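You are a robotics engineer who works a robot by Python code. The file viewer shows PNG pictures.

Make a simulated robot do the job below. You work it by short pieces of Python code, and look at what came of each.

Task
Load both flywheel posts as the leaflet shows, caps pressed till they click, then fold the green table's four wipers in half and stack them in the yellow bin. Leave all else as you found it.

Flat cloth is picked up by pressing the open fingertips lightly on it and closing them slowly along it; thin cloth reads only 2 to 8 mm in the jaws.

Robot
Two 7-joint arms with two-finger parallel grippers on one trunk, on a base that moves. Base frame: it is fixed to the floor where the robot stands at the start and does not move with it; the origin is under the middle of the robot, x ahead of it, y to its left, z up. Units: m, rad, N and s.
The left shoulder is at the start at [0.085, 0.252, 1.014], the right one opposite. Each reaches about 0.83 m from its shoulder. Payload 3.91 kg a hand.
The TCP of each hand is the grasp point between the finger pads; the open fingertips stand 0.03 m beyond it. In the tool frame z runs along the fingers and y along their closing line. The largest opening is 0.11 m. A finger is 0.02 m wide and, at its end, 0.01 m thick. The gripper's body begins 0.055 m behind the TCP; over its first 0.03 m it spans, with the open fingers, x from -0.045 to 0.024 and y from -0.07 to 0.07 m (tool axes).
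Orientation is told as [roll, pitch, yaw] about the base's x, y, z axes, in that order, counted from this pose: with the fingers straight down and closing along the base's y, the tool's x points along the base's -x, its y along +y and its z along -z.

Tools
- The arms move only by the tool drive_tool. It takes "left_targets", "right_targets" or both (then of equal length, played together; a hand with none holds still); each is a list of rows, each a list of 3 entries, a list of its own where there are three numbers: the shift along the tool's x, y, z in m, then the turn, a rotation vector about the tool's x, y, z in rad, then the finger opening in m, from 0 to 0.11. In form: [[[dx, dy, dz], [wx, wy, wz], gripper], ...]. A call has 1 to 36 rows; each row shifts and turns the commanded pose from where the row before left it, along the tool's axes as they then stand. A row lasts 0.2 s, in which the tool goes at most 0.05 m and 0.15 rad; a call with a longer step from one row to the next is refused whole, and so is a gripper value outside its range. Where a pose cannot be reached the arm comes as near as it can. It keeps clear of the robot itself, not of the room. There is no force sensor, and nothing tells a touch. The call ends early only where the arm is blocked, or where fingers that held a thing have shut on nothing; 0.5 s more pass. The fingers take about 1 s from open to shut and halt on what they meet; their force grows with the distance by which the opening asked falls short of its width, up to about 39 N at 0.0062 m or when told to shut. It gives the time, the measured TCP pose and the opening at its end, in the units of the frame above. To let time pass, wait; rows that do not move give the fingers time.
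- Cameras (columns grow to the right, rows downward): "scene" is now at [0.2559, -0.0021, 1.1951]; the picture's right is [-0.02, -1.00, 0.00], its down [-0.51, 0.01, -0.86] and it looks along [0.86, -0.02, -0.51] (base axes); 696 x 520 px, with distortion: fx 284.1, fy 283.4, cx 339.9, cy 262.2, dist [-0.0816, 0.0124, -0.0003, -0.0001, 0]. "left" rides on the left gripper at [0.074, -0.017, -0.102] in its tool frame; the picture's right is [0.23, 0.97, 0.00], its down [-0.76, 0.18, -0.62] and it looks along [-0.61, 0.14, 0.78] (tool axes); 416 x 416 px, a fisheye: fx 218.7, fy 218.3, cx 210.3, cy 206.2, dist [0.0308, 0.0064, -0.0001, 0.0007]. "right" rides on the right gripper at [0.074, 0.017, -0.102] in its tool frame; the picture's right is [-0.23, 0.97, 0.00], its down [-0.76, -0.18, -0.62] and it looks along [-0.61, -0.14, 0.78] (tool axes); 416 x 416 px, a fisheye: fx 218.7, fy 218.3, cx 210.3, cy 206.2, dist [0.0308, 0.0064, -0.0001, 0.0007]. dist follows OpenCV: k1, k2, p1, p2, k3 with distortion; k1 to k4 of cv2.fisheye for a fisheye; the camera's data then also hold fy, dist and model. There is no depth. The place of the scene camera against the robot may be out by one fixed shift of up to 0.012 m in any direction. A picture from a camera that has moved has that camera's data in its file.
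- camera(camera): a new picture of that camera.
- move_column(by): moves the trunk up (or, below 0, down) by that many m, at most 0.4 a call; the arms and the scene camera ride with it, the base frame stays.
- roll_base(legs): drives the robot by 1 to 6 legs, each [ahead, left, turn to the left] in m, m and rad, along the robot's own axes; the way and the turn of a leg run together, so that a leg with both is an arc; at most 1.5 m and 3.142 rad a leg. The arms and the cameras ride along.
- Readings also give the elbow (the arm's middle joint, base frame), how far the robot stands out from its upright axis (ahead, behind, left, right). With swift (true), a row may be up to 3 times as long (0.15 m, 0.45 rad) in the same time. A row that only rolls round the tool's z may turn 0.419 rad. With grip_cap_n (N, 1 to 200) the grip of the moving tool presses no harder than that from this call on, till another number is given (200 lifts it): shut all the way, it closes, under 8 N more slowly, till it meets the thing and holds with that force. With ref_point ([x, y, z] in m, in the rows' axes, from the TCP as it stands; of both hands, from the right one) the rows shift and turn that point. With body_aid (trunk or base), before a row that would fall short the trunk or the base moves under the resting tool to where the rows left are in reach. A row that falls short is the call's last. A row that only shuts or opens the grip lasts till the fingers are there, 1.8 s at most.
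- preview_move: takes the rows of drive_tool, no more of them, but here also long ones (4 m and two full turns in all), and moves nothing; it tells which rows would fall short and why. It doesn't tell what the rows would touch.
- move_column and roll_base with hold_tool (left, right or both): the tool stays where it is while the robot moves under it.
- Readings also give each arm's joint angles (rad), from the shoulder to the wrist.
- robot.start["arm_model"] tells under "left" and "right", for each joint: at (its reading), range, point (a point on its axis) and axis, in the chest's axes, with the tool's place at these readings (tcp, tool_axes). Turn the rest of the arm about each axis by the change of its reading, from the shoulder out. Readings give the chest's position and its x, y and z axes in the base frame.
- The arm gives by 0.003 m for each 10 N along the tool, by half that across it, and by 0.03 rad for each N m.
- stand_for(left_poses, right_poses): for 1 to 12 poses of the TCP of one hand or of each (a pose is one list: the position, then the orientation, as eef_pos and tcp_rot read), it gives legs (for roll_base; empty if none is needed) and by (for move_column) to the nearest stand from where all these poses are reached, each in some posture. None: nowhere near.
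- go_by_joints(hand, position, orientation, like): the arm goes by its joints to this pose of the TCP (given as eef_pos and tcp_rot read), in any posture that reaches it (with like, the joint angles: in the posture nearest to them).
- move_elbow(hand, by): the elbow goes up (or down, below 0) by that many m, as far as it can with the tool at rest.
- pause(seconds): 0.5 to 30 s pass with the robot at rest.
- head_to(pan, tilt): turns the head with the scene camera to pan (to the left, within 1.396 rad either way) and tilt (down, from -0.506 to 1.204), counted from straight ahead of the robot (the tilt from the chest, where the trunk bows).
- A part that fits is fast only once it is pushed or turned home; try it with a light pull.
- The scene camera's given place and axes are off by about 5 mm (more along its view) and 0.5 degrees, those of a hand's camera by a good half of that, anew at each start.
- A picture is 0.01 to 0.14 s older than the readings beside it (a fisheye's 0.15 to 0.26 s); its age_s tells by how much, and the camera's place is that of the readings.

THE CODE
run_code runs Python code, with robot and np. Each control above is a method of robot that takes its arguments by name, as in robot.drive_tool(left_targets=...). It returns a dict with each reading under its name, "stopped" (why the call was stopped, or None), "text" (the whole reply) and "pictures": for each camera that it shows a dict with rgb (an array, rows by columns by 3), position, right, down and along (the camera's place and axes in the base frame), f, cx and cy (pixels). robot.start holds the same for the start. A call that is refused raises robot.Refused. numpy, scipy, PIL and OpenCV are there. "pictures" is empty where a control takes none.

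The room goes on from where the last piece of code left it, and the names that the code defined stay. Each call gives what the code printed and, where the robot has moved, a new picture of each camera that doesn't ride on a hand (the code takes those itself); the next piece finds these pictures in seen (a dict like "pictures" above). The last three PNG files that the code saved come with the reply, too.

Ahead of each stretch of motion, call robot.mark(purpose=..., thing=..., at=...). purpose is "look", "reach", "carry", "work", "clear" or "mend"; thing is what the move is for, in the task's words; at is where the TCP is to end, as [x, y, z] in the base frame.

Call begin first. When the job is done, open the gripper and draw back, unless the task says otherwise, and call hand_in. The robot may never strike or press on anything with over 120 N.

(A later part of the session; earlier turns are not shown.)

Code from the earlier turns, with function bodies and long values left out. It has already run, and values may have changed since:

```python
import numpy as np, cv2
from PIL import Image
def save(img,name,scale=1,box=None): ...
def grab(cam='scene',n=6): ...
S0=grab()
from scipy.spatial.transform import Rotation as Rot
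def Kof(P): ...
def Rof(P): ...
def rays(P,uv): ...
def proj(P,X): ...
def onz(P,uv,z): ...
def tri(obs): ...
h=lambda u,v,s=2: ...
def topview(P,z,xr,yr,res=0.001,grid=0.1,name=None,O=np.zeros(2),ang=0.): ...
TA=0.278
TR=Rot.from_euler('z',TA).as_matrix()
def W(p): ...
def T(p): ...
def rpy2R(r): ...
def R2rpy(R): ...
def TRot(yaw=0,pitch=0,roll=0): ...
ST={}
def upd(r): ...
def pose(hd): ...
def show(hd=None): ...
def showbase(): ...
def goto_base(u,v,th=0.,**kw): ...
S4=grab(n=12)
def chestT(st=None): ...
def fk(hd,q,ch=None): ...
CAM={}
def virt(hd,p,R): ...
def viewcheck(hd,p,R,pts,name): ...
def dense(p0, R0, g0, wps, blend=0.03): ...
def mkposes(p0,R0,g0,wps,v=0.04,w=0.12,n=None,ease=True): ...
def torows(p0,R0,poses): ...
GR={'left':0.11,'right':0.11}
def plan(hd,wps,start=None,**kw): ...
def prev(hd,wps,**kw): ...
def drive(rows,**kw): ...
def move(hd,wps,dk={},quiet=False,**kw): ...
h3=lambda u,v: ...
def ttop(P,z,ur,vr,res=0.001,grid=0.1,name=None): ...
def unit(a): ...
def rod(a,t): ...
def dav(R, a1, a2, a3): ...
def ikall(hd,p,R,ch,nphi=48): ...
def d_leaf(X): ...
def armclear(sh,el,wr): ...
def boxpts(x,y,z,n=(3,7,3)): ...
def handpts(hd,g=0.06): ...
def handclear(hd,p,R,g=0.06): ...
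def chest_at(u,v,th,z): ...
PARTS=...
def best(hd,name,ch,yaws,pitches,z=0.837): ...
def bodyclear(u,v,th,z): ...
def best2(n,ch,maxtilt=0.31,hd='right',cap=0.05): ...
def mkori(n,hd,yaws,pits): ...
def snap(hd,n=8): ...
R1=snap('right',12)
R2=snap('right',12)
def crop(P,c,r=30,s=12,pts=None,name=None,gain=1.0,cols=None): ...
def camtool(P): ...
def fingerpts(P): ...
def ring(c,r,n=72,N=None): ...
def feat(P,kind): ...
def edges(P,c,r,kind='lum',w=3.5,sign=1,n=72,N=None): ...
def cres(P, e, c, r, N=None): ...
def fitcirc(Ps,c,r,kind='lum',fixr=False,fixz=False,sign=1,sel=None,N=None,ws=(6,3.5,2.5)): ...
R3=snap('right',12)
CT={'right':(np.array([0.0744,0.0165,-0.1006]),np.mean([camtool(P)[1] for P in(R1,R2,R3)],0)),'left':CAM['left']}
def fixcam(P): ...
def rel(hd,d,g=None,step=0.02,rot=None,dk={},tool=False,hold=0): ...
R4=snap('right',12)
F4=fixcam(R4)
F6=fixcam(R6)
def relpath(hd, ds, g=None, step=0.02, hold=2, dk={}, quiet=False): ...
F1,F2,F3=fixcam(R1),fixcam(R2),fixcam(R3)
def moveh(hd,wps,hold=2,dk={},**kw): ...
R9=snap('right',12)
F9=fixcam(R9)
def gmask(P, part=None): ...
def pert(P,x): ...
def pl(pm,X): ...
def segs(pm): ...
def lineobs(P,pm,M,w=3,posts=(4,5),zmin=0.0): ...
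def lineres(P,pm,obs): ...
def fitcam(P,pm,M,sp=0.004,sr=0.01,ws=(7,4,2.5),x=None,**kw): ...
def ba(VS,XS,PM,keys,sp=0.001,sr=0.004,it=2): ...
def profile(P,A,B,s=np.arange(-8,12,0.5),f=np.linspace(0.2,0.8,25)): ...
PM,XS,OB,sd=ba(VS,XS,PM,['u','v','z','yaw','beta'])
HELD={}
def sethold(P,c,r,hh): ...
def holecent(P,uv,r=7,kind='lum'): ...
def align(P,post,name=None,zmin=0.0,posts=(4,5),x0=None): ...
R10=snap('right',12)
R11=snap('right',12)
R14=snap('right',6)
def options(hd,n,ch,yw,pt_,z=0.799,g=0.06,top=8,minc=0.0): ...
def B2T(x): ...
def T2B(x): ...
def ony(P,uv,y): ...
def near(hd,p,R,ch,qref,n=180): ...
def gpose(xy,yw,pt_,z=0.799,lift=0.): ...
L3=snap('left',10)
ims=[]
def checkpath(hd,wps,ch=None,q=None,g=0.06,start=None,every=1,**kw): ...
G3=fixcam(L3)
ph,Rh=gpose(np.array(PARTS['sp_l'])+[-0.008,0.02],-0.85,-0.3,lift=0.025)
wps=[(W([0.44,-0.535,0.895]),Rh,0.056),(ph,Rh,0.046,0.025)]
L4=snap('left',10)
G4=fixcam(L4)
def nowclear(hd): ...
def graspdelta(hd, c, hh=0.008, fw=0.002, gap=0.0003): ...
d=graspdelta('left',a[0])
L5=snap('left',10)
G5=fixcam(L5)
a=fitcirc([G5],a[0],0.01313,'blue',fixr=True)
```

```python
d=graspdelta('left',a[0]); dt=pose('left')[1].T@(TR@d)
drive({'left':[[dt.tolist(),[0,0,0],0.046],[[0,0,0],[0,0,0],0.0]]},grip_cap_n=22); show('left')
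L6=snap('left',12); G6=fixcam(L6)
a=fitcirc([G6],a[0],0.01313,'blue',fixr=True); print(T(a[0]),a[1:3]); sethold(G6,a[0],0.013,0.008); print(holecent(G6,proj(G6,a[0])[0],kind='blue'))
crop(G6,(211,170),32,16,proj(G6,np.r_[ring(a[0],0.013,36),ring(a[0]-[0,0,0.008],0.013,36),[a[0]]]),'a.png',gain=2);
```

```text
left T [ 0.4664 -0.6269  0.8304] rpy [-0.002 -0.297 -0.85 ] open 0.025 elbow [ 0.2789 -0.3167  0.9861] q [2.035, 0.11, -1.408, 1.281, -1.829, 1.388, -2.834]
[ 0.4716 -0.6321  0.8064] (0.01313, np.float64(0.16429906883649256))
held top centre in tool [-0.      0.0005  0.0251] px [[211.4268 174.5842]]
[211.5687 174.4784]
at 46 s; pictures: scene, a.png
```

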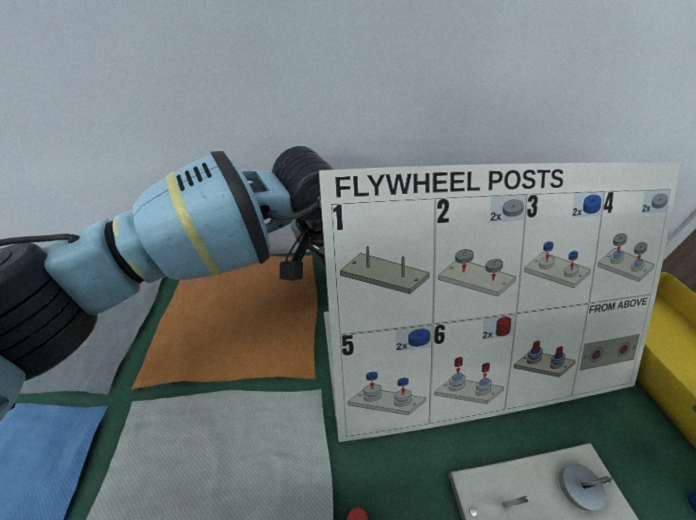

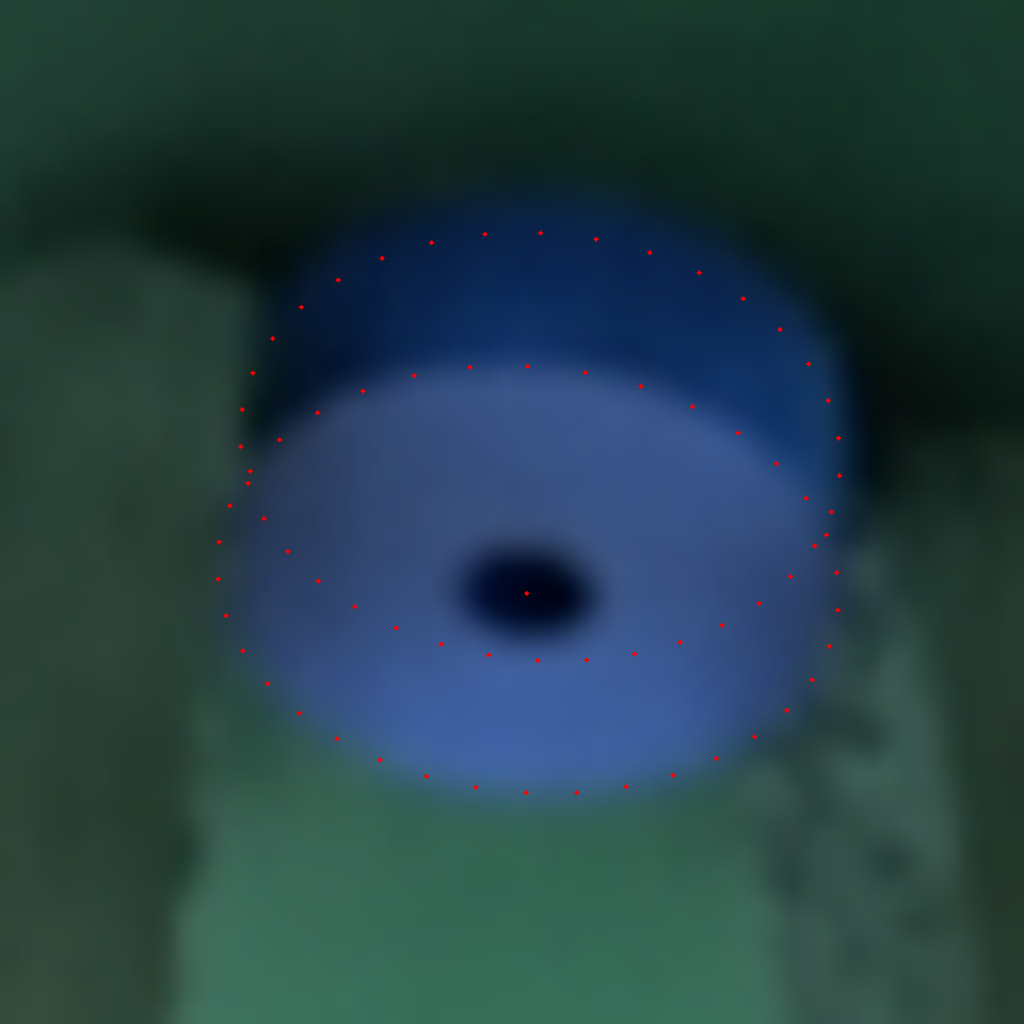

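```python
QA={}
for nm,P in dict(R1=R1,R2=R2,R3=R3,R4=R4,R9=R9,R10=R10,R11=R11,R14=R14).items():
    F=fixcam(P); part=(F['position']+Rof(F)@HELD['right']['hc'],0.021,0.008) if nm in('R9','R10','R11') else None
    x,obs,m=fitcam(F,PM,gmask(F,part),sp=0.002,sr=0.006,posts=(5,) if nm=='R14' else (4,5)); QA[nm]=pert(F,x)
c0=W([0.0889,-0.983,0.807]); ob=[]
for nm,Q in QA.items():
    uv=proj(Q,c0)[0]; rp=0.013*218/np.linalg.norm(c0-Q['position']); hc=holecent(Q,uv,r=rp*0.45,kind='blue'); ob.append((Q,hc))
X,e=tri(ob[1:]); print(T(X),e)
for nm in('R1','R2','R3','R4'):
    b=fitcirc([QA[nm]],X,0.013,'blue',fixz=True); print(nm,T(b[0]),b[1],np.linalg.norm(X-QA[nm]['position']))
robot.mark(purpose='carry',thing='blue spacer to the posts',at=W([0.10,-0.50,0.95]).tolist())
p,R=pose('left')
wps=[(p+TR@[-0.006,0.01,0.02],None,0.0,0.02),(W([0.44,-0.535,0.885]),None,0.0,0.03),(W([0.33,-0.46,0.93]),gpose((0,0),-0.6,-0.3)[1],0.0),(W([0.20,-0.45,0.95]),gpose((0,0),-0.5,-0.3)[1],0.0)]
checkpath('left',wps,every=2)
```

```text
[ 0.0887 -0.9829  0.8063] [array([-0. , -0.1]), array([0.4, 0.2]), array([-0. ,  0.5]), array([-0. , -0.2]), array([-0.1, -0.2]), array([-0.2,  0.1]), array([ 0.1, -0.1])]
R1 [ 0.0893 -0.9828  0.8063] 0.013373244148520947 0.4954890863534814
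R2 [ 0.0889 -0.9828  0.8063] 0.013191529927835854 0.22100066669757257
R3 [ 0.0886 -0.983   0.8063] 0.013142566313484077 0.17057845885144815
R4 [ 0.0885 -0.9828  0.8063] 0.013070406161175423 0.1264907740772905
0 [ 0.464 -0.623  0.838] hand [0.063 0.021] arm [0.03  0.082 0.063] el [ 0.28 -0.31  0.99] [ 2.04  0.12 -1.39  1.3  -1.83  1.41 -2.83]
2 [ 0.453 -0.586  0.863] hand [0.056 0.032] arm [0.028 0.094 0.074] el [ 0.28 -0.27  1.  ] [ 2.07  0.24 -1.37  1.45 -1.79  1.45 -2.8 ]
4 [ 0.44  -0.537  0.884] hand [0.053 0.044] arm [0.055 0.106 0.08 ] el [ 0.27 -0.23  1.01] [ 2.08  0.39 -1.33  1.6  -1.75  1.5  -2.8 ]
6 [ 0.385 -0.497  0.908] hand [0.03  0.104] arm [0.082 0.167 0.081] el [ 0.25 -0.18  1.01] [ 2.1   0.54 -1.29  1.89 -1.72  1.57 -2.54]
8 [ 0.327 -0.46   0.931] hand [0.053 0.167] arm [0.135 0.226 0.081] el [ 0.23 -0.14  1.02] [ 2.13  0.68 -1.24  2.14 -1.66  1.65 -2.29]
10 [ 0.254 -0.454  0.942] hand [0.089 0.242] arm [0.179 0.278 0.081] el [ 0.22 -0.13  1.04] [ 2.18  0.71 -1.2   2.38 -1.57  1.7  -2.02]
12 out of reach
at 46 s; pictures: none, as the robot has not moved
```

```python
HELD['left']['hh']=0.0097
wps=[(p+TR@[-0.006,0.01,0.02],None,0.0,0.02),(W([0.44,-0.535,0.885]),None,0.0,0.03),(W([0.39,-0.475,0.91]),gpose((0,0),-0.65,-0.3)[1],0.0),(W([0.30,-0.45,0.95]),gpose((0,0),-0.45,-0.3)[1],0.0)]
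moveh('left',wps,hold=0)
L7=snap('left',6); print(holecent(L7,[211.5,174.5],kind='blue'))
PARTS.update(d1=(0.458,-0.838),d2=(0.498,-0.927),sp_r=(0.51,-1.034),d3=(0.46,-1.10),capb=(0.439,-1.015),postL=(0.122,-0.7575),postR=(0.124,-0.8475),spr=(0.089,-0.983))
def bestb(hd,xy,ch,yw,pt_,lift=0.,g=0.056,z=0.799):
    p,R=gpose(xy,yw,pt_,z,lift); s=ikall(hd,p,R,ch,48)
    if s is None: return -1
    ok=(s['jm']>0.1)&((s['q'][:,5]<0) if hd=='right' else (s['q'][:,5]>0))&(T(s['el'])[:,2]>0.965)
    if not ok.any(): return -1
    a=np.array(armclear(s['sh'],s['el'],s['wr'])).min(0); return round(float(min(a[ok].max(),*handclear(hd,p,R,g))),3)
for th in(0.75,0.9,1.05,1.2):
    for v in(-1.0,-1.06,-1.12,-1.18,-1.24):
        u=-0.1
        while min(bodyclear(u,v,th,1.037))<0.035: u-=0.005
        ch=chest_at(u,v,th,1.037)
        print((round(u,3),v,th),np.round(bodyclear(u,v,th,1.037),2),'d1',[bestb('right',PARTS['d1'],ch,y,p_,0.01) for y,p_ in((0,0),(0,0.1),(1.1,-0.3),(1.4,-0.3),(1.57,-0.2))],'d2',[bestb('right',PARTS['d2'],ch,0,p_,0.01) for p_ in(-0.1,-0.2)],'sp',bestb('right',PARTS['sp_r'],ch,0,-0.25,0.01),'cap',bestb('right',PARTS['capb'],ch,1.3,0,0.02),'pL',bestb('right',PARTS['postL'],ch,0.9,0,0.07),bestb('left',PARTS['postL'],ch,0.2,-0.3,0.07),bestb('left',PARTS['capf'],ch,0.2,0,0.0))
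```

```text
left T [ 0.2996 -0.4486  0.9494] rpy [ 0.    -0.302 -0.449] open 0.025 elbow [ 0.22   -0.1294  1.0419] q [2.19, 0.705, -1.227, 2.236, -1.604, 1.7, -2.073]
[211.5264 174.5535]
(-0.21, -1.0, 0.75) [0.04 0.17] d1 [0.013, 0.022, -0.003, 0.007, 0.01] d2 [0.021, 0.011] sp 0.022 cap 0.033 pL 0.066 0.081 0.052
(-0.21, -1.06, 0.75) [0.04 0.12] d1 [0.009, 0.014, -0.002, 0.008, 0.013] d2 [0.021, 0.013] sp 0.022 cap 0.037 pL 0.066 0.081 0.052
(-0.21, -1.12, 0.75) [0.04 0.08] d1 [-0.003, -0.004, -0.002, 0.008, 0.008] d2 [0.021, 0.015] sp 0.022 cap 0.037 pL 0.066 0.081 0.052
(-0.21, -1.18, 0.75) [0.04 0.04] d1 [-0.044, -1, -0.01, 0.001, -0.003] d2 [0.019, 0.009] sp 0.022 cap 0.037 pL 0.066 0.081 -1
(-0.26, -1.24, 0.75) [0.1  0.04] d1 [-1, -1, -1, -1, -1] d2 [-1, -1] sp 0.022 cap 0.027 pL -1 0.081 0.052
(-0.22, -1.0, 0.9) [0.04 0.17] d1 [0.014, 0.025, -0.006, 0.004, 0.008] d2 [0.02, 0.008] sp 0.022 cap 0.029 pL 0.066 0.081 0.052
(-0.22, -1.06, 0.9) [0.04 0.13] d1 [0.013, 0.023, 0.002, 0.012, 0.015] d2 [0.021, 0.016] sp 0.022 cap 0.036 pL 0.066 0.081 0.052
(-0.22, -1.12, 0.9) [0.04 0.1 ] d1 [0.01, 0.015, 0.002, 0.012, 0.013] d2 [0.021, 0.017] sp 0.022 cap 0.037 pL 0.066 0.081 0.052
(-0.22, -1.18, 0.9) [0.04 0.06] d1 [-0.008, -0.012, -0.0, 0.007, 0.008] d2 [0.021, 0.014] sp 0.022 cap 0.037 pL 0.066 0.081 -1
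(-0.24, -1.24, 0.9) [0.06 0.04] d1 [-1, -1, -0.021, -0.013, -0.031] d2 [0.004, 0.001] sp 0.022 cap 0.037 pL 0.066 0.081 -1
(-0.23, -1.0, 1.05) [0.04 0.17] d1 [0.01, 0.021, -0.007, 0.003, 0.008] d2 [0.014, 0.007] sp 0.022 cap 0.024 pL 0.066 0.081 0.052
(-0.23, -1.06, 1.05) [0.04 0.14] d1 [0.012, 0.023, -0.002, 0.008, 0.012] d2 [0.021, 0.012] sp 0.022 cap 0.032 pL 0.066 0.081 0.052
(-0.23, -1.12, 1.05) [0.04 0.11] d1 [0.013, 0.022, 0.0, 0.011, 0.013] d2 [0.021, 0.015] sp 0.022 cap 0.037 pL 0.066 0.081 -1
(-0.23, -1.18, 1.05) [0.04 0.08] d1 [0.007, 0.009, 0.003, 0.012, 0.013] d2 [0.021, 0.018] sp 0.022 cap 0.037 pL 0.066 0.081 -1
(-0.23, -1.24, 1.05) [0.04 0.05] d1 [-0.022, -0.035, -0.004, 0.006, 0.005] d2 [0.021, 0.014] sp 0.022 cap 0.037 pL 0.066 0.081 -1
(-0.235, -1.0, 1.2) [0.04 0.16] d1 [0.005, 0.013, -0.015, -0.005, 0.002] d2 [0.011, 0.001] sp 0.022 cap 0.017 pL -1 -1 -1
(-0.235, -1.06, 1.2) [0.04 0.14] d1 [0.014, 0.025, -0.008, 0.002, 0.007] d2 [0.019, 0.007] sp 0.022 cap 0.027 pL 0.066 0.081 -1
(-0.235, -1.12, 1.2) [0.04 0.11] d1 [0.014, 0.025, 0.002, 0.012, 0.015] d2 [0.021, 0.012] sp 0.022 cap 0.034 pL 0.052 0.081 -1
(-0.235, -1.18, 1.2) [0.04 0.09] d1 [0.01, 0.02, 0.002, 0.013, 0.014] d2 [0.021, 0.017] sp 0.022 cap 0.037 pL 0.066 0.081 -1
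(-0.235, -1.24, 1.2) [0.04 0.07] d1 [0.0, -0.0, -0.0, 0.01, 0.012] d2 [0.021, 0.016] sp 0.022 cap 0.037 pL 0.066 -1 -1
at 48 s; pictures: scene
```

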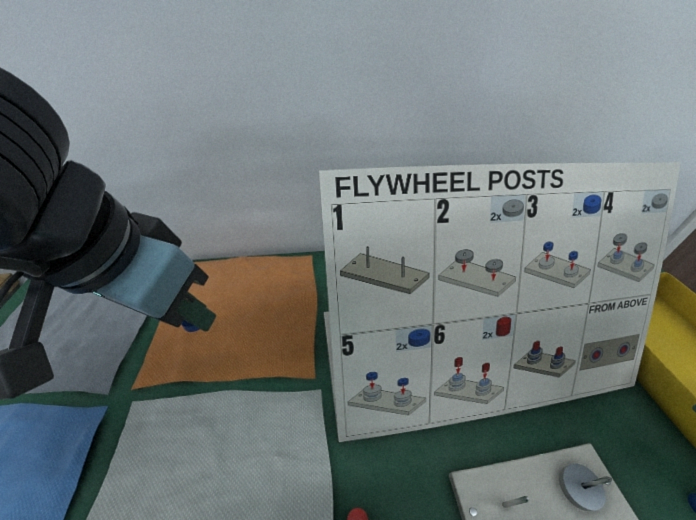

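```python
def arcclear(u,v,th,n=8):
    b=np.array(ST['robot x, y, heading']); b0=T([b[0],b[1],0]); t0=b[2]-TA; d=np.array([u,v])-b0[:2]; dth=th-t0
    R2=lambda a:np.array([[np.cos(a),-np.sin(a)],[np.sin(a),np.cos(a)]])
    V=lambda a:np.eye(2) if abs(a)<1e-6 else np.array([[np.sin(a),-(1-np.cos(a))],[1-np.cos(a),np.sin(a)]])/a
    dl=np.linalg.solve(V(dth),R2(-t0)@d)
    for f in np.linspace(0,1,n+1)[1:]:
        c=b0[:2]+R2(t0)@V(dth*f)@dl*f; Rz=Rot.from_euler('z',dth*f).as_matrix(); cw=W([*c,0]); o=np.array([b[0],b[1],0]); out=[]
        for hd in('left','right'):
            p,R,pts,ax=fk(hd,ST[hd+'_joint angles']); p=cw+Rz@(p-o); R=Rz@R; pts=cw+(pts-o)@Rz.T
            out+=[np.round(T(p),2),round(min(handclear(hd,p,R,ST[hd+'_opening'])),3),round(float(np.min(armclear(pts[1],pts[3],pts[5])[:2])),3)]
        print(np.round(c,2),round(t0+dth*f,2),np.round(bodyclear(*c,t0+dth*f,1.037),2),*out)
arcclear(-0.212,-1.06,0.9)
```

```text
[-0.17 -0.62] 0.11 [0.09 0.46] [ 0.25 -0.45  0.95] 0.084 0.181 [ 0.17 -0.98  0.95] 0.067 0.153
[-0.2  -0.68] 0.22 [0.1  0.42] [ 0.2  -0.47  0.95] 0.104 0.205 [ 0.18 -1.    0.95] 0.058 0.143
[-0.22 -0.74] 0.33 [0.1  0.38] [ 0.15 -0.48  0.95] 0.115 0.231 [ 0.19 -1.02  0.95] 0.052 0.132
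[-0.23 -0.81] 0.45 [0.1  0.33] [ 0.11 -0.51  0.95] 0.134 0.258 [ 0.21 -1.03  0.95] 0.049 0.12
[-0.24 -0.87] 0.56 [0.09 0.28] [ 0.07 -0.53  0.95] 0.159 0.286 [ 0.22 -1.05  0.95] 0.042 0.107
[-0.24 -0.93] 0.67 [0.07 0.23] [ 0.03 -0.56  0.95] 0.187 0.315 [ 0.24 -1.06  0.95] 0.033 0.095
[-0.23 -1.  ] 0.79 [0.05 0.18] [-0.01 -0.6   0.95] 0.215 0.344 [ 0.26 -1.07  0.95] 0.027 0.083
[-0.21 -1.06] 0.9 [0.03 0.13] [-0.04 -0.64  0.95] 0.24 0.368 [ 0.28 -1.07  0.95] 0.022 0.072
at 48 s; pictures: none, as the robot has not moved
```

```python
robot.mark(purpose='reach',thing='flywheel disc behind the bin',at=W([0.46,-1.10,0.83]).tolist())
moveh('right',[(W([0.17,-1.04,0.95]),TRot(-0.1),0.06)],hold=0)
r=goto_base(-0.212,-1.06,0.9); show()
upd(robot.head_to(pan=-0.8,tilt=0.8))
S5=grab(); save(S5['rgb'],'a.png',2)
R15=snap('right',8); save(R15['rgb'],'r.png',2)
```

```text
right T [ 0.1701 -1.0401  0.9498] rpy [ 0.     0.002 -0.102] open 0.0605 elbow [-0.079  -1.1589  1.0021] q [-0.309, 1.384, 1.396, 2.25, 1.794, -2.014, 0.653]
stopped None
base [-0.2142 -1.0602  0.    ] 0.899 chest [-0.1726 -1.0099  1.0375] [ 0.3205  0.7613 -0.5636] [-0.287, 0.228] [0.47, 0.32, 0.52, 0.65]
left T [-0.0405 -0.6428  0.949 ] rpy [-0.002 -0.302  0.45 ] open 0.025 elbow [-0.339  -0.5063  1.0421] q [2.192, 0.702, -1.227, 2.236, -1.604, 1.7, -2.073]
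right T [ 0.3416 -1.1116  0.9504] rpy [0.    0.002 0.797] open 0.0605 elbow [ 0.2798 -1.3808  1.0019] q [-0.305, 1.384, 1.395, 2.25, 1.796, -2.016, 0.653]
at 55 s; pictures: scene, a.png, r.png
```

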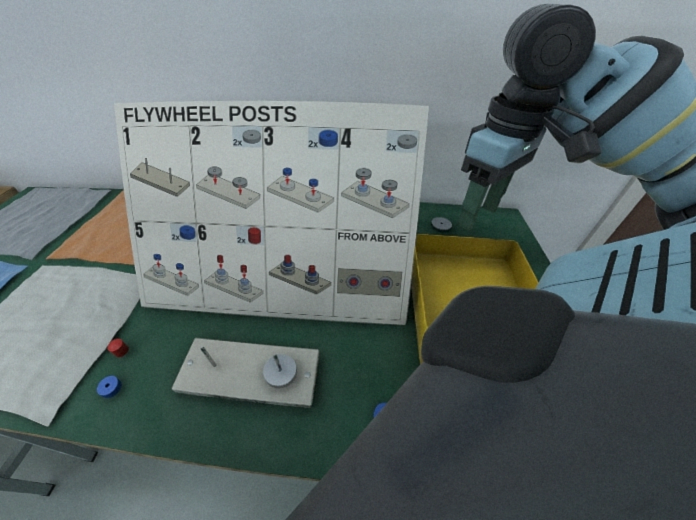

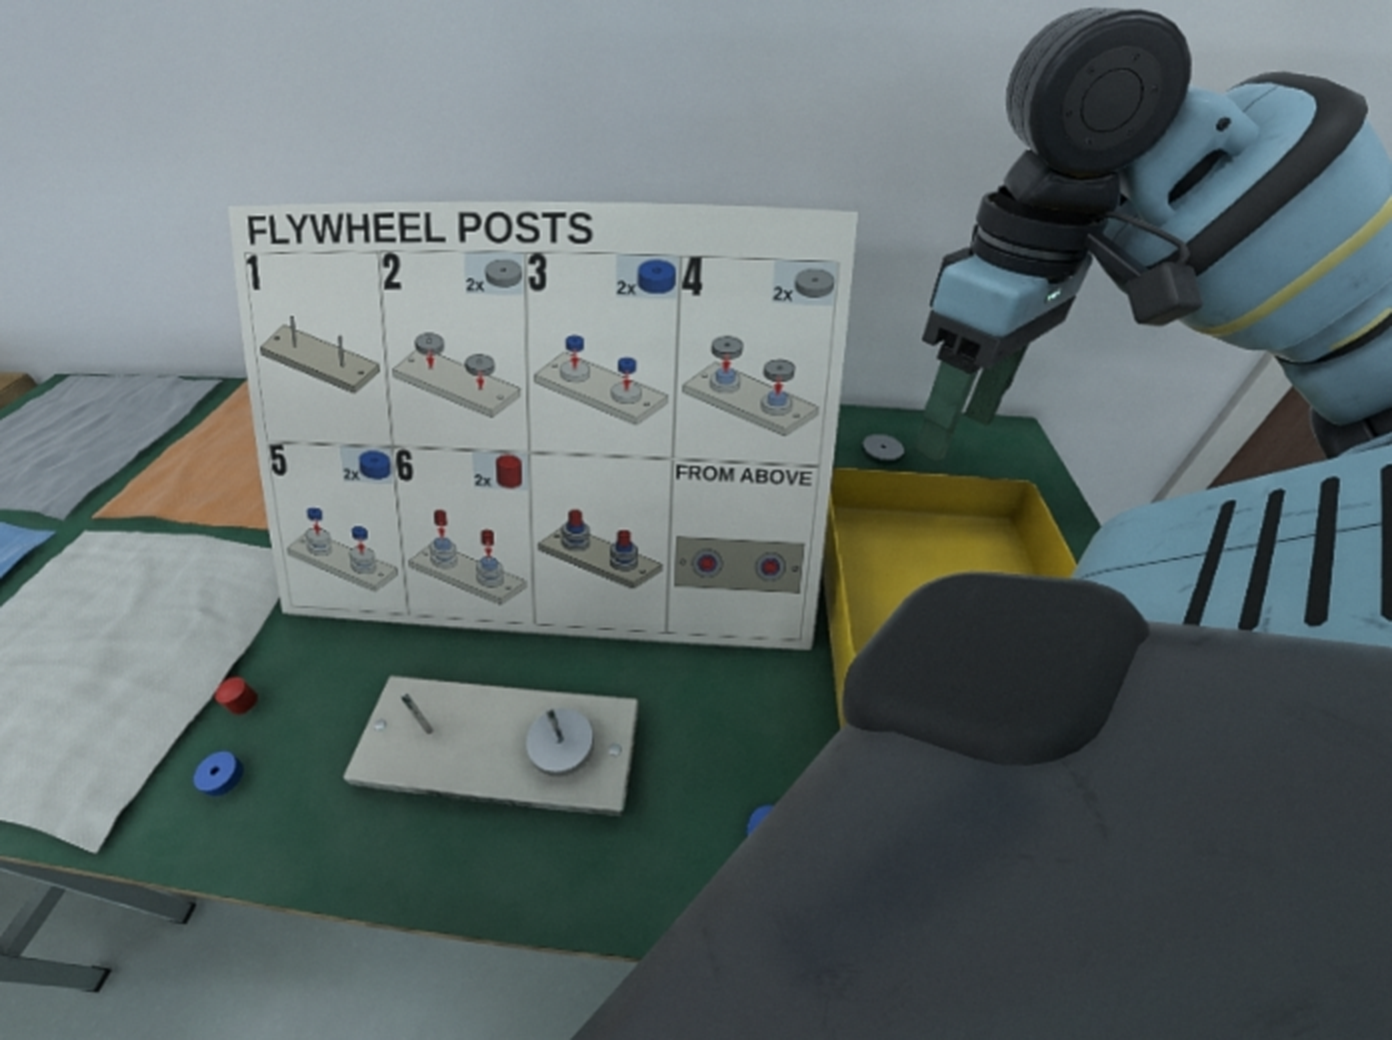

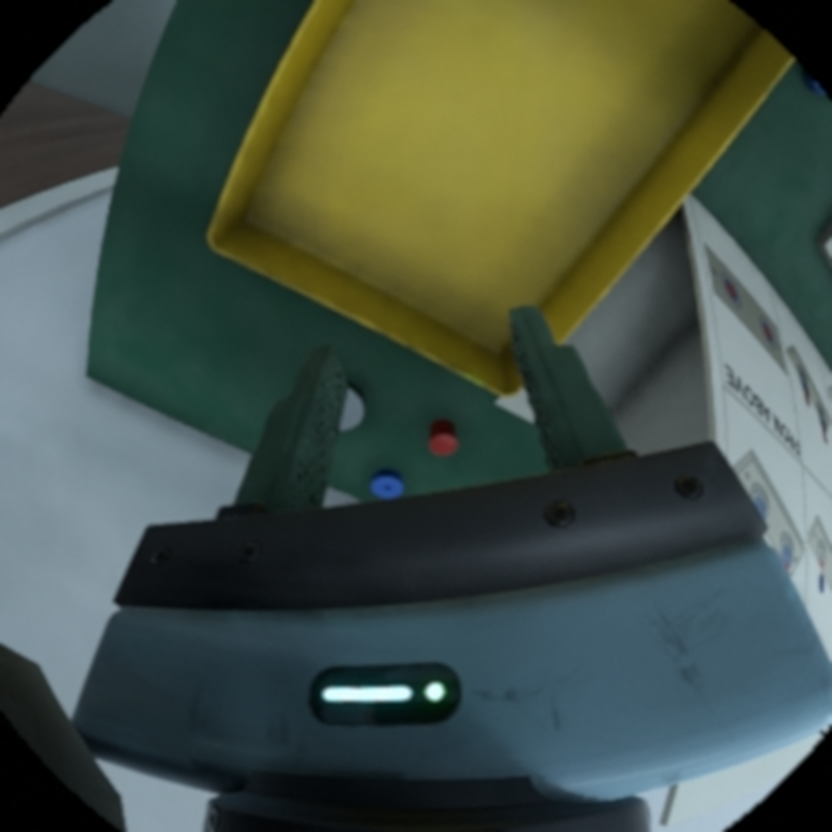

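```python
F15=fixcam(R15)
print('cap',T(onz(F15,h(442,443),0.818)),'sp',T(onz(F15,h(387,487),0.807)),'d3',T(onz(S5,h(883,446),0.812)),T(onz(F15,h(339,410),0.805)))
print('tableBR',T(onz(F15,h(88,375),0.798)),'back',T(onz(F15,[h(250,454),h(355,497)],0.798)),'leafBR',T(onz(F15,h(685,197),0.80)),'foot',T(onz(F15,h(497,401),0.80)))
X,e=tri([(S5,h(858,211)),(S4,h(1068,358)),(S0,h(1063,321))]); print('tr',T(X),e)
X,e=tri([(S5,h(812,648)),(S4,h(1041,657)),(S0,h(1095,552))]); print('br',T(X),e)
X,e=tri([(F15,h(210,240)),(F1,h(245,480))]); print('bin BR',T(X),e)
X,e=tri([(F2,h3(343,262)),(F3,h3(248,287)),(F4,h3(95,337)),(F6,h3(290,170)),(F9,h3(78,357))]); print('bin FL rim',T(X),e)
ph,Rh=gpose(PARTS['d3'],0.55,0,lift=0.075)
s=ikall('right',ph,Rh,chestT(),360); ok=(s['q'][:,0]>1.5)&(s['q'][:,5]<0)&(s['q'][:,1]<1.57)
for q,e in list(zip(s['q'][ok],T(s['el'][ok]))):
    if 0.96<e[2]<1.06: print(np.round(q,2),np.round(e,3))
```

```text
cap [ 0.4497 -1.0262  0.818 ] sp [ 0.524  -1.0306  0.807 ] d3 [ 0.4682 -1.1074  0.812 ] [ 0.473  -1.1001  0.805 ]
tableBR [ 0.5641 -1.3017  0.798 ] back [[ 0.5636 -1.1435  0.798 ]
 [ 0.5608 -1.0434  0.798 ]] leafBR [ 0.2177 -1.0016  0.8   ] foot [ 0.4074 -1.0059  0.8   ]
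tr [ 0.3639 -1.0127  1.0694] [array([-0.4,  2.7]), array([-0.3, -0.7]), array([ 0.4, -0.9])]
br [ 0.2133 -1.0161  0.8057] [array([0.2, 0.3]), array([-0.7, -0.4]), array([0.4, 0. ])]
bin BR [ 0.3826 -1.2144  0.8445] [array([0.5, 2.7]), array([-0.7, -0.6])]
bin FL rim [ 0.0748 -1.0392  0.8401] [array([ 0. , -1.1]), array([-0.7,  0.5]), array([ 2.3, -1.3]), array([-0.9,  0.2]), array([-0.4,  0.7])]
[ 1.96 -0.04  1.17  1.85 -1.47 -2.   -1.4 ] [ 0.253 -0.908  0.969]
[ 1.98 -0.04  1.18  1.85 -1.48 -1.99 -1.4 ] [ 0.252 -0.907  0.973]
[ 1.99 -0.05  1.19  1.85 -1.49 -1.97 -1.41] [ 0.251 -0.905  0.977]
[ 2.   -0.05  1.21  1.85 -1.5  -1.96 -1.41] [ 0.25  -0.904  0.981]
[ 2.01 -0.06  1.22  1.85 -1.51 -1.94 -1.41] [ 0.25  -0.903  0.984]
[ 2.03 -0.06  1.23  1.85 -1.52 -1.93 -1.41] [ 0.249 -0.901  0.988]
[ 2.04 -0.06  1.24  1.85 -1.53 -1.91 -1.41] [ 0.248 -0.9    0.992]
[ 2.05 -0.07  1.25  1.85 -1.54 -1.9  -1.41] [ 0.247 -0.899  0.996]
[ 2.06 -0.07  1.27  1.85 -1.55 -1.88 -1.41] [ 0.247 -0.898  1.   ]
[ 2.08 -0.08  1.28  1.85 -1.56 -1.87 -1.41] [ 0.246 -0.897  1.004]
[ 2.09 -0.08  1.29  1.85 -1.57 -1.86 -1.41] [ 0.245 -0.896  1.008]
[ 2.1  -0.08  1.3   1.85 -1.58 -1.84 -1.41] [ 0.244 -0.895  1.012]
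[ 2.12 -0.09  1.31  1.85 -1.59 -1.83 -1.41] [ 0.244 -0.894  1.016]
[ 2.13 -0.09  1.33  1.85 -1.6  -1.81 -1.41] [ 0.243 -0.894  1.02 ]
[ 2.14 -0.09  1.34  1.85 -1.61 -1.8  -1.41] [ 0.242 -0.893  1.024]
[ 2.15 -0.1   1.35  1.85 -1.62 -1.78 -1.41] [ 0.241 -0.893  1.028]
[ 2.17 -0.1   1.36  1.85 -1.63 -1.77 -1.41] [ 0.241 -0.892  1.032]
[ 2.18 -0.1   1.38  1.85 -1.64 -1.76 -1.41] [ 0.24  -0.892  1.036]
[ 2.19 -0.1   1.39  1.85 -1.65 -1.74 -1.41] [ 0.239 -0.891  1.04 ]
[ 2.21 -0.11  1.4   1.85 -1.66 -1.73 -1.41] [ 0.239 -0.891  1.044]
[ 2.22 -0.11  1.41  1.85 -1.66 -1.71 -1.4 ] [ 0.238 -0.891  1.048]
[ 2.23 -0.11  1.43  1.85 -1.67 -1.7  -1.4 ] [ 0.237 -0.891  1.052]
[ 2.25 -0.11  1.44  1.85 -1.68 -1.68 -1.4 ] [ 0.237 -0.891  1.056]
at 55 s; pictures: none, as the robot has not moved
```

```python
WALL=0.563
PARTS.update(d3=(0.471,-1.101),sp_r=(0.522,-1.031),capb=(0.449,-1.024),d1=(0.468,-0.836),d2=(0.508,-0.925))
ph,Rh=gpose(PARTS['d3'],0.5,0,lift=0.06)
s=ikall('right',ph,Rh,chestT(),144); E=T(s['el']); ok=(s['q'][:,5]<0)&(E[:,1]<-1.2)&(E[:,2]>0.94)&(E[:,2]<1.1)
for q,e in list(zip(s['q'][ok],E[ok])): print(np.round(q,2),np.round(e,3))
```

```text
[ 1.02  1.74 -0.4   1.81  1.72 -1.56  0.57] [ 0.297 -1.356  1.077]
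[ 1.11  1.71 -0.46  1.81  1.7  -1.6   0.57] [ 0.298 -1.356  1.067]
[ 1.24  1.68 -0.56  1.81  1.67 -1.63  0.58] [ 0.299 -1.357  1.057]
[ 1.45  1.65 -0.74  1.81  1.65 -1.67  0.58] [ 0.301 -1.356  1.047]
[ 1.83  1.63 -1.09  1.81  1.62 -1.7   0.58] [ 0.302 -1.356  1.037]
[ 2.4   1.62 -1.63  1.81  1.6  -1.74  0.58] [ 0.303 -1.354  1.027]
[ 2.94  1.63 -2.15  1.81  1.57 -1.77  0.58] [ 0.304 -1.353  1.017]
[ 0.9   1.8  -0.33  1.81  1.78 -1.49  0.55] [ 0.294 -1.353  1.097]
[ 0.95  1.77 -0.36  1.81  1.75 -1.53  0.56] [ 0.295 -1.355  1.087]
[-0.74  1.52  1.51  1.81  1.6  -1.74  0.58] [ 0.303 -1.354  1.027]
[-0.2   1.51  1.    1.81  1.57 -1.77  0.58] [ 0.304 -1.353  1.017]
[ 0.13  1.48  0.69  1.81  1.55 -1.81  0.58] [ 0.305 -1.351  1.007]
[ 0.32  1.46  0.53  1.81  1.52 -1.84  0.58] [ 0.306 -1.348  0.997]
[ 0.44  1.43  0.44  1.81  1.5  -1.88  0.58] [ 0.306 -1.346  0.988]
[ 0.53  1.4   0.39  1.81  1.47 -1.91  0.58] [ 0.307 -1.342  0.978]
[ 0.59  1.37  0.35  1.81  1.44 -1.95  0.57] [ 0.308 -1.339  0.969]
[ 0.64  1.34  0.33  1.81  1.42 -1.99  0.57] [ 0.308 -1.335  0.959]
at 55 s; pictures: none, as the robot has not moved
```

```python
qt=near('right',ph,Rh,chestT(),np.array([2.0,1.63,-1.25,1.81,1.61,-1.71,0.58]),2880)[0]; print(qt)
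q0=np.array(ST['right_joint angles'])
for f in np.linspace(0,1,11):
    p,R,pts,ax=fk('right',q0+(qt-q0)*f); print(np.round(T(p),3),np.round(R2rpy(TR.T@R),2),np.round(handclear('right',p,R),3),np.round(np.array(armclear(pts[1],pts[3],pts[5]))[:,0],3),np.round(T(pts[3]),2))
```

```text
[ 2.0097  1.6268 -1.2609  1.8102  1.6153 -1.7145  0.5825]
[ 0.342 -1.112  0.95 ] [0.  0.  0.8] [0.015 0.139] [0.074 0.174 0.077] [ 0.28 -1.38  1.  ]
[ 0.35  -1.094  0.942] [0.04 0.   0.81] [-0.001  0.128] [0.057 0.161 0.072] [ 0.29 -1.37  1.  ]
[ 0.359 -1.078  0.935] [0.06 0.   0.81] [-0.001  0.117] [0.042 0.15  0.072] [ 0.3  -1.36  1.  ]
[ 0.369 -1.065  0.93 ] [0.07 0.01 0.81] [-0.001  0.107] [0.031 0.139 0.075] [ 0.31 -1.35  1.  ]
[ 0.38  -1.055  0.926] [0.06 0.01 0.8 ] [-0.001  0.096] [0.025 0.128 0.081] [ 0.31 -1.34  1.01]
[ 0.394 -1.051  0.923] [0.05 0.01 0.77] [0.007 0.084] [0.025 0.117 0.081] [ 0.31 -1.34  1.01]
[ 0.408 -1.052  0.919] [0.03 0.01 0.73] [0.007 0.071] [0.03  0.104 0.081] [ 0.32 -1.34  1.02]
[ 0.424 -1.058  0.915] [0.02 0.01 0.69] [0.024 0.058] [0.041 0.091 0.081] [ 0.31 -1.34  1.03]
[ 0.441 -1.069  0.909] [0.   0.   0.63] [0.043 0.044] [0.055 0.076 0.081] [ 0.31 -1.34  1.03]
[ 0.457 -1.084  0.901] [-0.   -0.    0.57] [0.066 0.031] [0.073 0.062 0.081] [ 0.31 -1.35  1.04]
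[ 0.471 -1.101  0.889] [0.  0.  0.5] [0.09  0.019] [0.094 0.047 0.081] [ 0.3  -1.36  1.03]
at 55 s; pictures: none, as the robot has not moved
```

```python
wps=[(W([0.42,-1.15,0.925]),TRot(0.55),0.06)]
q1=checkpath('right',wps)
for f in np.linspace(0,1,7):
    p,R,pts,ax=fk('right',q1+(qt-q1)*f); print(np.round(T(p),3),np.round(R2rpy(TR.T@R),2),np.round(handclear('right',p,R),3),np.round(np.array(armclear(pts[1],pts[3],pts[5]))[:,0],3),np.round(T(pts[3]),2))
```

```text
0 [ 0.355 -1.118  0.946] hand [0.021 0.127] arm [0.076 0.163 0.08 ] el [ 0.28 -1.39  1.  ] [-0.41  1.37  1.47  2.21  1.77 -2.    0.63]
1 [ 0.381 -1.131  0.938] hand [0.039 0.103] arm [0.084 0.137 0.078] el [ 0.27 -1.39  1.  ] [-0.46  1.35  1.48  2.14  1.71 -1.98  0.6 ]
2 [ 0.407 -1.144  0.929] hand [0.07 0.08] arm [0.099 0.111 0.077] el [ 0.27 -1.39  1.  ] [-0.49  1.34  1.47  2.05  1.65 -1.95  0.58]
3 [ 0.42  -1.15   0.925] hand [0.082 0.068] arm [0.108 0.098 0.077] el [ 0.27 -1.39  1.  ] [-0.49  1.34  1.46  2.01  1.63 -1.94  0.57]
[ 0.42  -1.15   0.925] [0.   0.   0.55] [0.082 0.068] [0.108 0.098 0.077] [ 0.27 -1.39  1.  ]
[ 0.422 -1.11   0.906] [0.06 0.01 0.61] [0.064 0.059] [0.081 0.087 0.064] [ 0.29 -1.37  0.99]
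[ 0.426 -1.078  0.899] [0.07 0.01 0.66] [0.045 0.053] [0.06  0.082 0.067] [ 0.3  -1.35  0.99]
[ 0.433 -1.062  0.899] [0.05 0.01 0.67] [0.042 0.047] [0.051 0.078 0.08 ] [ 0.31 -1.34  1.01]
[ 0.445 -1.062  0.901] [0.01 0.   0.65] [0.049 0.038] [0.055 0.071 0.081] [ 0.32 -1.33  1.02]
[ 0.459 -1.078  0.9  ] [-0.01 -0.    0.58] [0.066 0.028] [0.07  0.06  0.081] [ 0.31 -1.34  1.03]
[ 0.471 -1.101  0.889] [0.  0.  0.5] [0.09  0.019] [0.094 0.047 0.081] [ 0.3  -1.36  1.03]
at 55 s; pictures: none, as the robot has not moved
```

```python
ph,Rh=gpose((0.467,-1.101),0.3,0,lift=0.055)
qt=near('right',ph,Rh,chestT(),np.array([2.0,1.63,-1.25,1.81,1.61,-1.71,0.78]),2880)[0]; print(qt)
moveh('right',[(W([0.42,-1.15,0.925]),TRot(0.5),0.06)],hold=0)
r=upd(robot.go_by_joints(hand='right',position=ph.tolist(),orientation=R2rpy(Rh).tolist(),like=qt.tolist())); print(r['stopped'],ST['time']); show('right'); nowclear('right')
R16=snap('right',10); F16=fixcam(R16); save(R16['rgb'],'r.png',3)
```

```text
[ 1.9813  1.6364 -1.25    1.8295  1.6168 -1.6959  0.7925]
right T [ 0.4204 -1.1502  0.9246] rpy [ 0.004 -0.004  0.499] open 0.0605 elbow [ 0.2687 -1.391   0.994 ] q [-0.374, 1.333, 1.367, 2.005, 1.609, -1.967, 0.616]
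None 63.1
right T [ 0.4667 -1.1013  0.884 ] rpy [-0.007 -0.007  0.308] open 0.0605 elbow [ 0.2987 -1.3579  1.0431] q [1.578, 1.656, -0.867, 1.838, 1.637, -1.665, 0.787]
clear arm [0.089 0.053 0.078] hand [0.085 0.033]
at 63 s; pictures: scene, r.png
```

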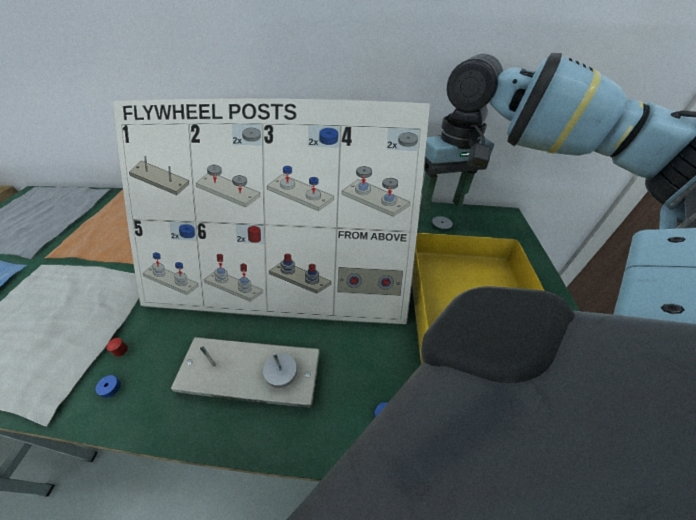

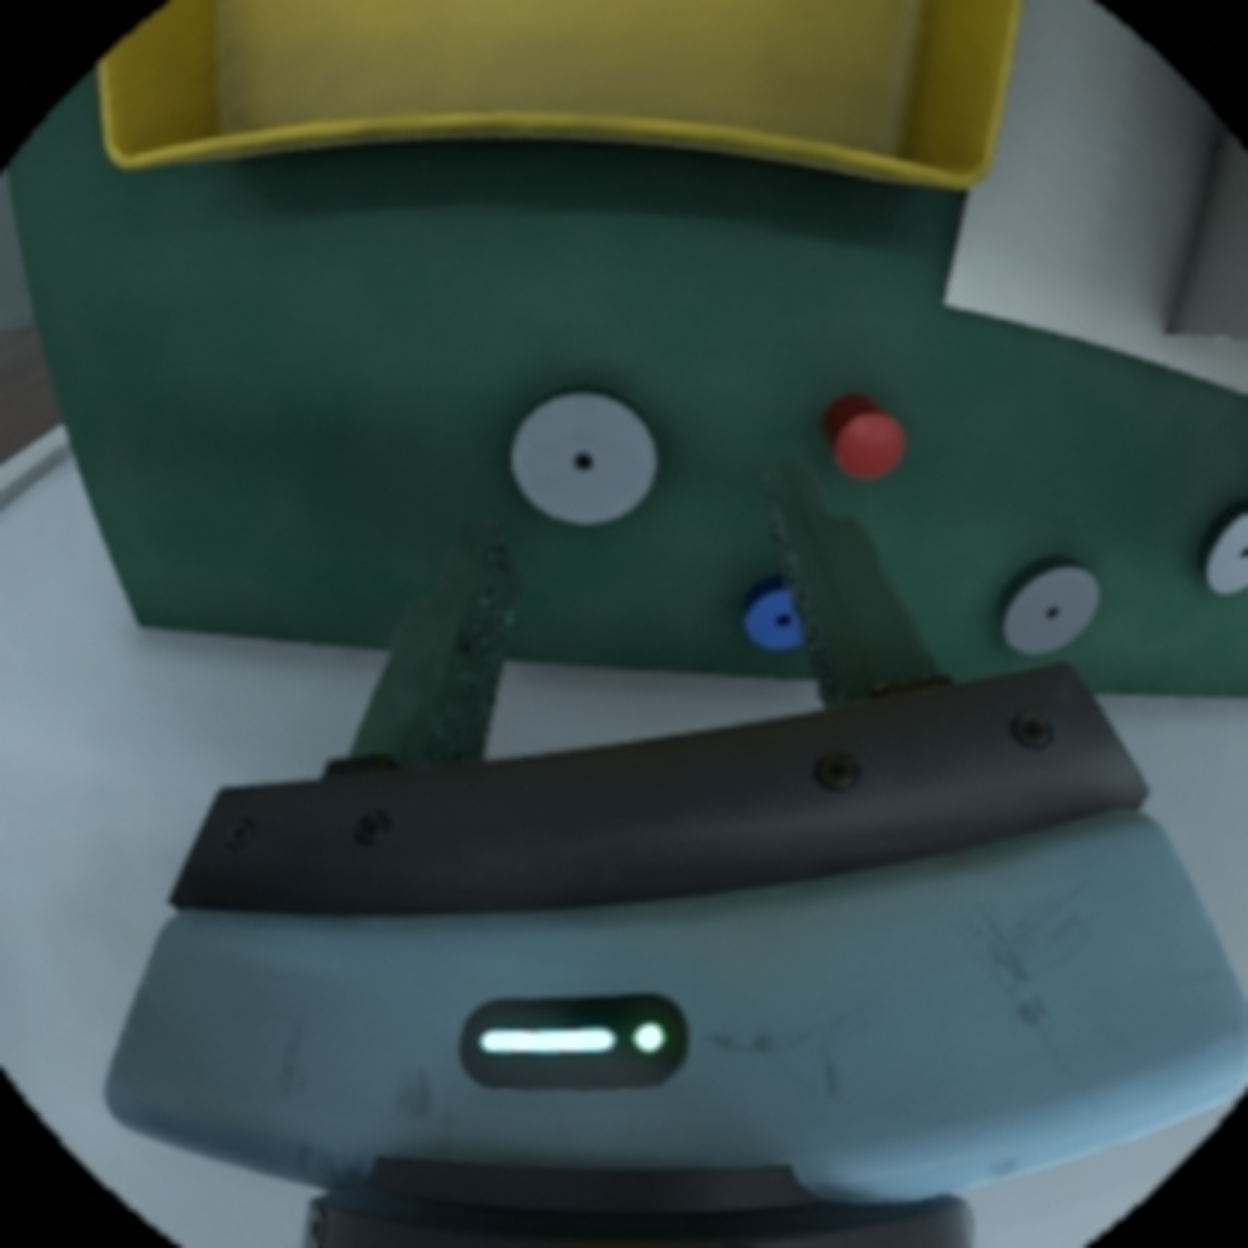

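```python
def rdisc(P,c): return 0.021+0.2*np.linalg.norm(c-P['position'])/218.5
c=onz(F16,h3(584,461),0.805); a=fitcirc([F16],c,rdisc(F16,c),fixr=True); print('d3',T(a[0]),a[2]); zt=a[0][2]
c=onz(F16,h3(1052,612),zt); b=fitcirc([F16],c,rdisc(F16,c),fixz=True); print('d2',T(b[0]),b[1:3])
print('d1',T(onz(F16,h3(1246,552),zt)),'sp',T(onz(F16,h3(784,620),zt+0.002)),'capbase',T(onz(F16,h3(855,424),zt-0.008)),'captop',[T(onz(F16,h3(869,445),zt+x)) for x in(0.01,0.014)])
print('back',T(onz(F16,[h3(140,626),h3(600,668),h3(1200,696)],zt-0.008)),'foot',T(onz(F16,h3(945,303),zt-0.005)),'bin',T(onz(F16,[h3(122,160),h3(975,182)],zt+0.038)))
d=graspdelta('right',a[0]); print(d)
relpath('right',[[d[0],d[1],d[2]+0.02,0.02],[0,0,-0.02,0.01]],hold=1)
R17=snap('right',8); F17=fixcam(R17); save(R17['rgb'],'r.png',2)
a=fitcirc([F17],a[0],0.02113,fixr=True); print(T(a[0]),a[2],graspdelta('right',a[0])); nowclear('right')
```

```text
d3 [ 0.4726 -1.1164  0.8102] 0.09820216433529197
d2 [ 0.5131 -0.9361  0.8102] (np.float64(0.021513706964340552), np.float64(0.14783148744737787))
d1 [ 0.4722 -0.8434  0.8102] sp [ 0.5248 -1.0453  0.8122] capbase [ 0.455  -1.0356  0.8022] captop [array([ 0.4542, -1.037 ,  0.8202]), array([ 0.4526, -1.0387,  0.8242])]
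back [[ 0.5593 -1.3129  0.8022]
 [ 0.562  -1.1072  0.8022]
 [ 0.5635 -0.7929  0.8022]] foot [ 0.4127 -1.0185  0.8052] bin [[ 0.3797 -1.2218  0.8482]
 [ 0.3799 -1.0395  0.8482]]
[ 0.0056 -0.015  -0.0514]
right T [ 0.4726 -1.1153  0.8339] rpy [-0.008 -0.005  0.3  ] open 0.0605 elbow [ 0.2938 -1.3648  1.0479] q [1.491, 1.695, -0.958, 1.829, 1.621, -1.491, 0.752]
[ 0.4732 -1.116   0.8123] 0.10042376619524065 [ 0.0004 -0.0006  0.0007]
clear arm [0.11  0.047 0.078] hand [0.111 0.027]
at 65 s; pictures: scene, r.png
```

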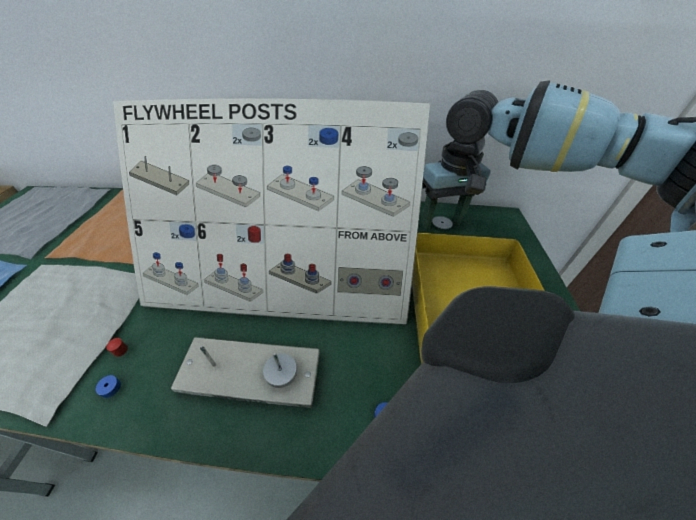

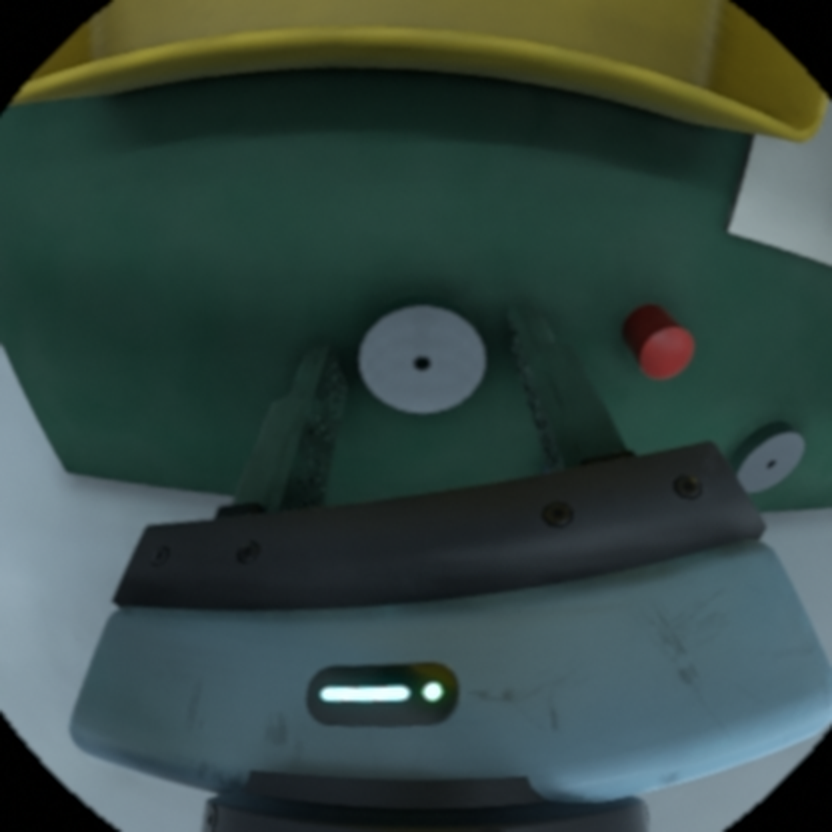

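```python
drive({'right':[[[0,0,-0.0005],[0,0,0],0.0]]},grip_cap_n=22); show('right')
R18=snap('right',12); F18=fixcam(R18)
a=fitcirc([F18],a[0],0.02113,fixr=True); print(T(a[0]),a[2]); sethold(F18,a[0],0.021,0.008); HELD['right']['px']=holecent(F18,proj(F18,a[0])[0]); print(HELD['right']['px'])
wps=[(W([0.468,-1.12,0.875]),TRot(0.3),0.0,0.03),(W([0.43,-1.14,0.915]),TRot(0.45),0.0),(W([0.30,-1.13,0.925]),TRot(0.8),0.0),(W([0.17,-1.02,0.925]),TRot(0.9),0.0),(W([0.128,-0.90,0.925]),TRot(0.8),0.0),(W([0.125,-0.765,0.92]),TRot(0.6),0.0)]
q=checkpath('right',wps); prev('right',wps)
```

```text
right T [ 0.4728 -1.1154  0.8347] rpy [-0.008 -0.005  0.3  ] open 0.041 elbow [ 0.2938 -1.3648  1.0479] q [1.491, 1.695, -0.955, 1.829, 1.621, -1.492, 0.752]
[ 0.4725 -1.116   0.8097] 0.11792420846570487
held top centre in tool [ 0.0006 -0.0003  0.025 ] px [[210.9996 177.6461]]
[210.9095 177.4368]
0 [ 0.471 -1.117  0.849] hand [0.108 0.029] arm [0.106 0.048 0.078] el [ 0.29 -1.37  1.05] [ 1.54  1.7  -0.96  1.83  1.64 -1.53  0.75]
1 [ 0.465 -1.122  0.879] hand [0.103 0.034] arm [0.103 0.053 0.078] el [ 0.29 -1.37  1.06] [ 1.54  1.73 -0.89  1.85  1.68 -1.6   0.74]
2 [ 0.439 -1.135  0.906] hand [0.083 0.055] arm [0.1   0.079 0.078] el [ 0.27 -1.39  1.07] [ 1.59  1.82 -0.88  1.94  1.74 -1.63  0.66]
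3 [ 0.404 -1.138  0.917] hand [0.067 0.085] arm [0.089 0.114 0.078] el [ 0.25 -1.4   1.08] [ 1.64  1.88 -0.89  2.07  1.79 -1.64  0.62]
4 [ 0.364 -1.135  0.92 ] hand [0.041 0.121] arm [0.08  0.154 0.078] el [ 0.24 -1.41  1.09] [ 1.66  1.94 -0.89  2.21  1.83 -1.62  0.6 ]
5 [ 0.325 -1.132  0.923] hand [0.034 0.158] arm [0.083 0.193 0.078] el [ 0.22 -1.42  1.09] [ 1.7   1.98 -0.89  2.34  1.87 -1.61  0.59]
6 [ 0.289 -1.12   0.925] hand [0.038 0.193] arm [0.088 0.228 0.078] el [ 0.23 -1.42  1.09] [ 1.72  1.97 -0.85  2.46  1.91 -1.62  0.65]
7 out of reach
8 out of reach
9 out of reach
10 out of reach
11 out of reach
12 [ 0.143 -0.941  0.925] hand [0.067 0.338] arm [0.025 0.14  0.078] el [ 0.37 -1.13  1.03] [ 2.13  0.91 -1.12  2.51  1.9  -1.83  1.7 ]
13 [ 0.129 -0.904  0.925] hand [0.078 0.352] arm [-0.006  0.146  0.078] el [ 0.36 -1.09  1.03] [ 2.14  0.77 -1.18  2.42  1.85 -1.83  1.77]
14 [ 0.127 -0.864  0.924] hand [0.08  0.355] arm [-0.029  0.155  0.078] el [ 0.35 -1.06  1.03] [ 2.14  0.68 -1.21  2.3   1.79 -1.84  1.79]
15 [ 0.126 -0.825  0.922] hand [0.082 0.357] arm [-0.042  0.165  0.078] el [ 0.34 -1.03  1.03] [ 2.15  0.59 -1.25  2.16  1.73 -1.83  1.8 ]
16 [ 0.125 -0.785  0.921] hand [0.083 0.36 ] arm [-0.055  0.177  0.078] el [ 0.33 -1.    1.03] [ 2.16  0.5  -1.28  2.02  1.69 -1.83  1.8 ]
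17 [ 0.125 -0.765  0.92 ] hand [0.084 0.361] arm [-0.048  0.185  0.078] el [ 0.32 -0.99  1.03] [ 2.16  0.45 -1.29  1.95  1.67 -1.83  1.8 ]
right hand would fall short: row 8, 9, 10, 11 (row 8: joint 4 at its end (1 is at the shoulder); short by 0.011 m and 0.0 rad; another posture of the arm reaches the last pose; with body_aid the robot looks for a place from which the rows are in reach)
at 66 s; pictures: scene
```

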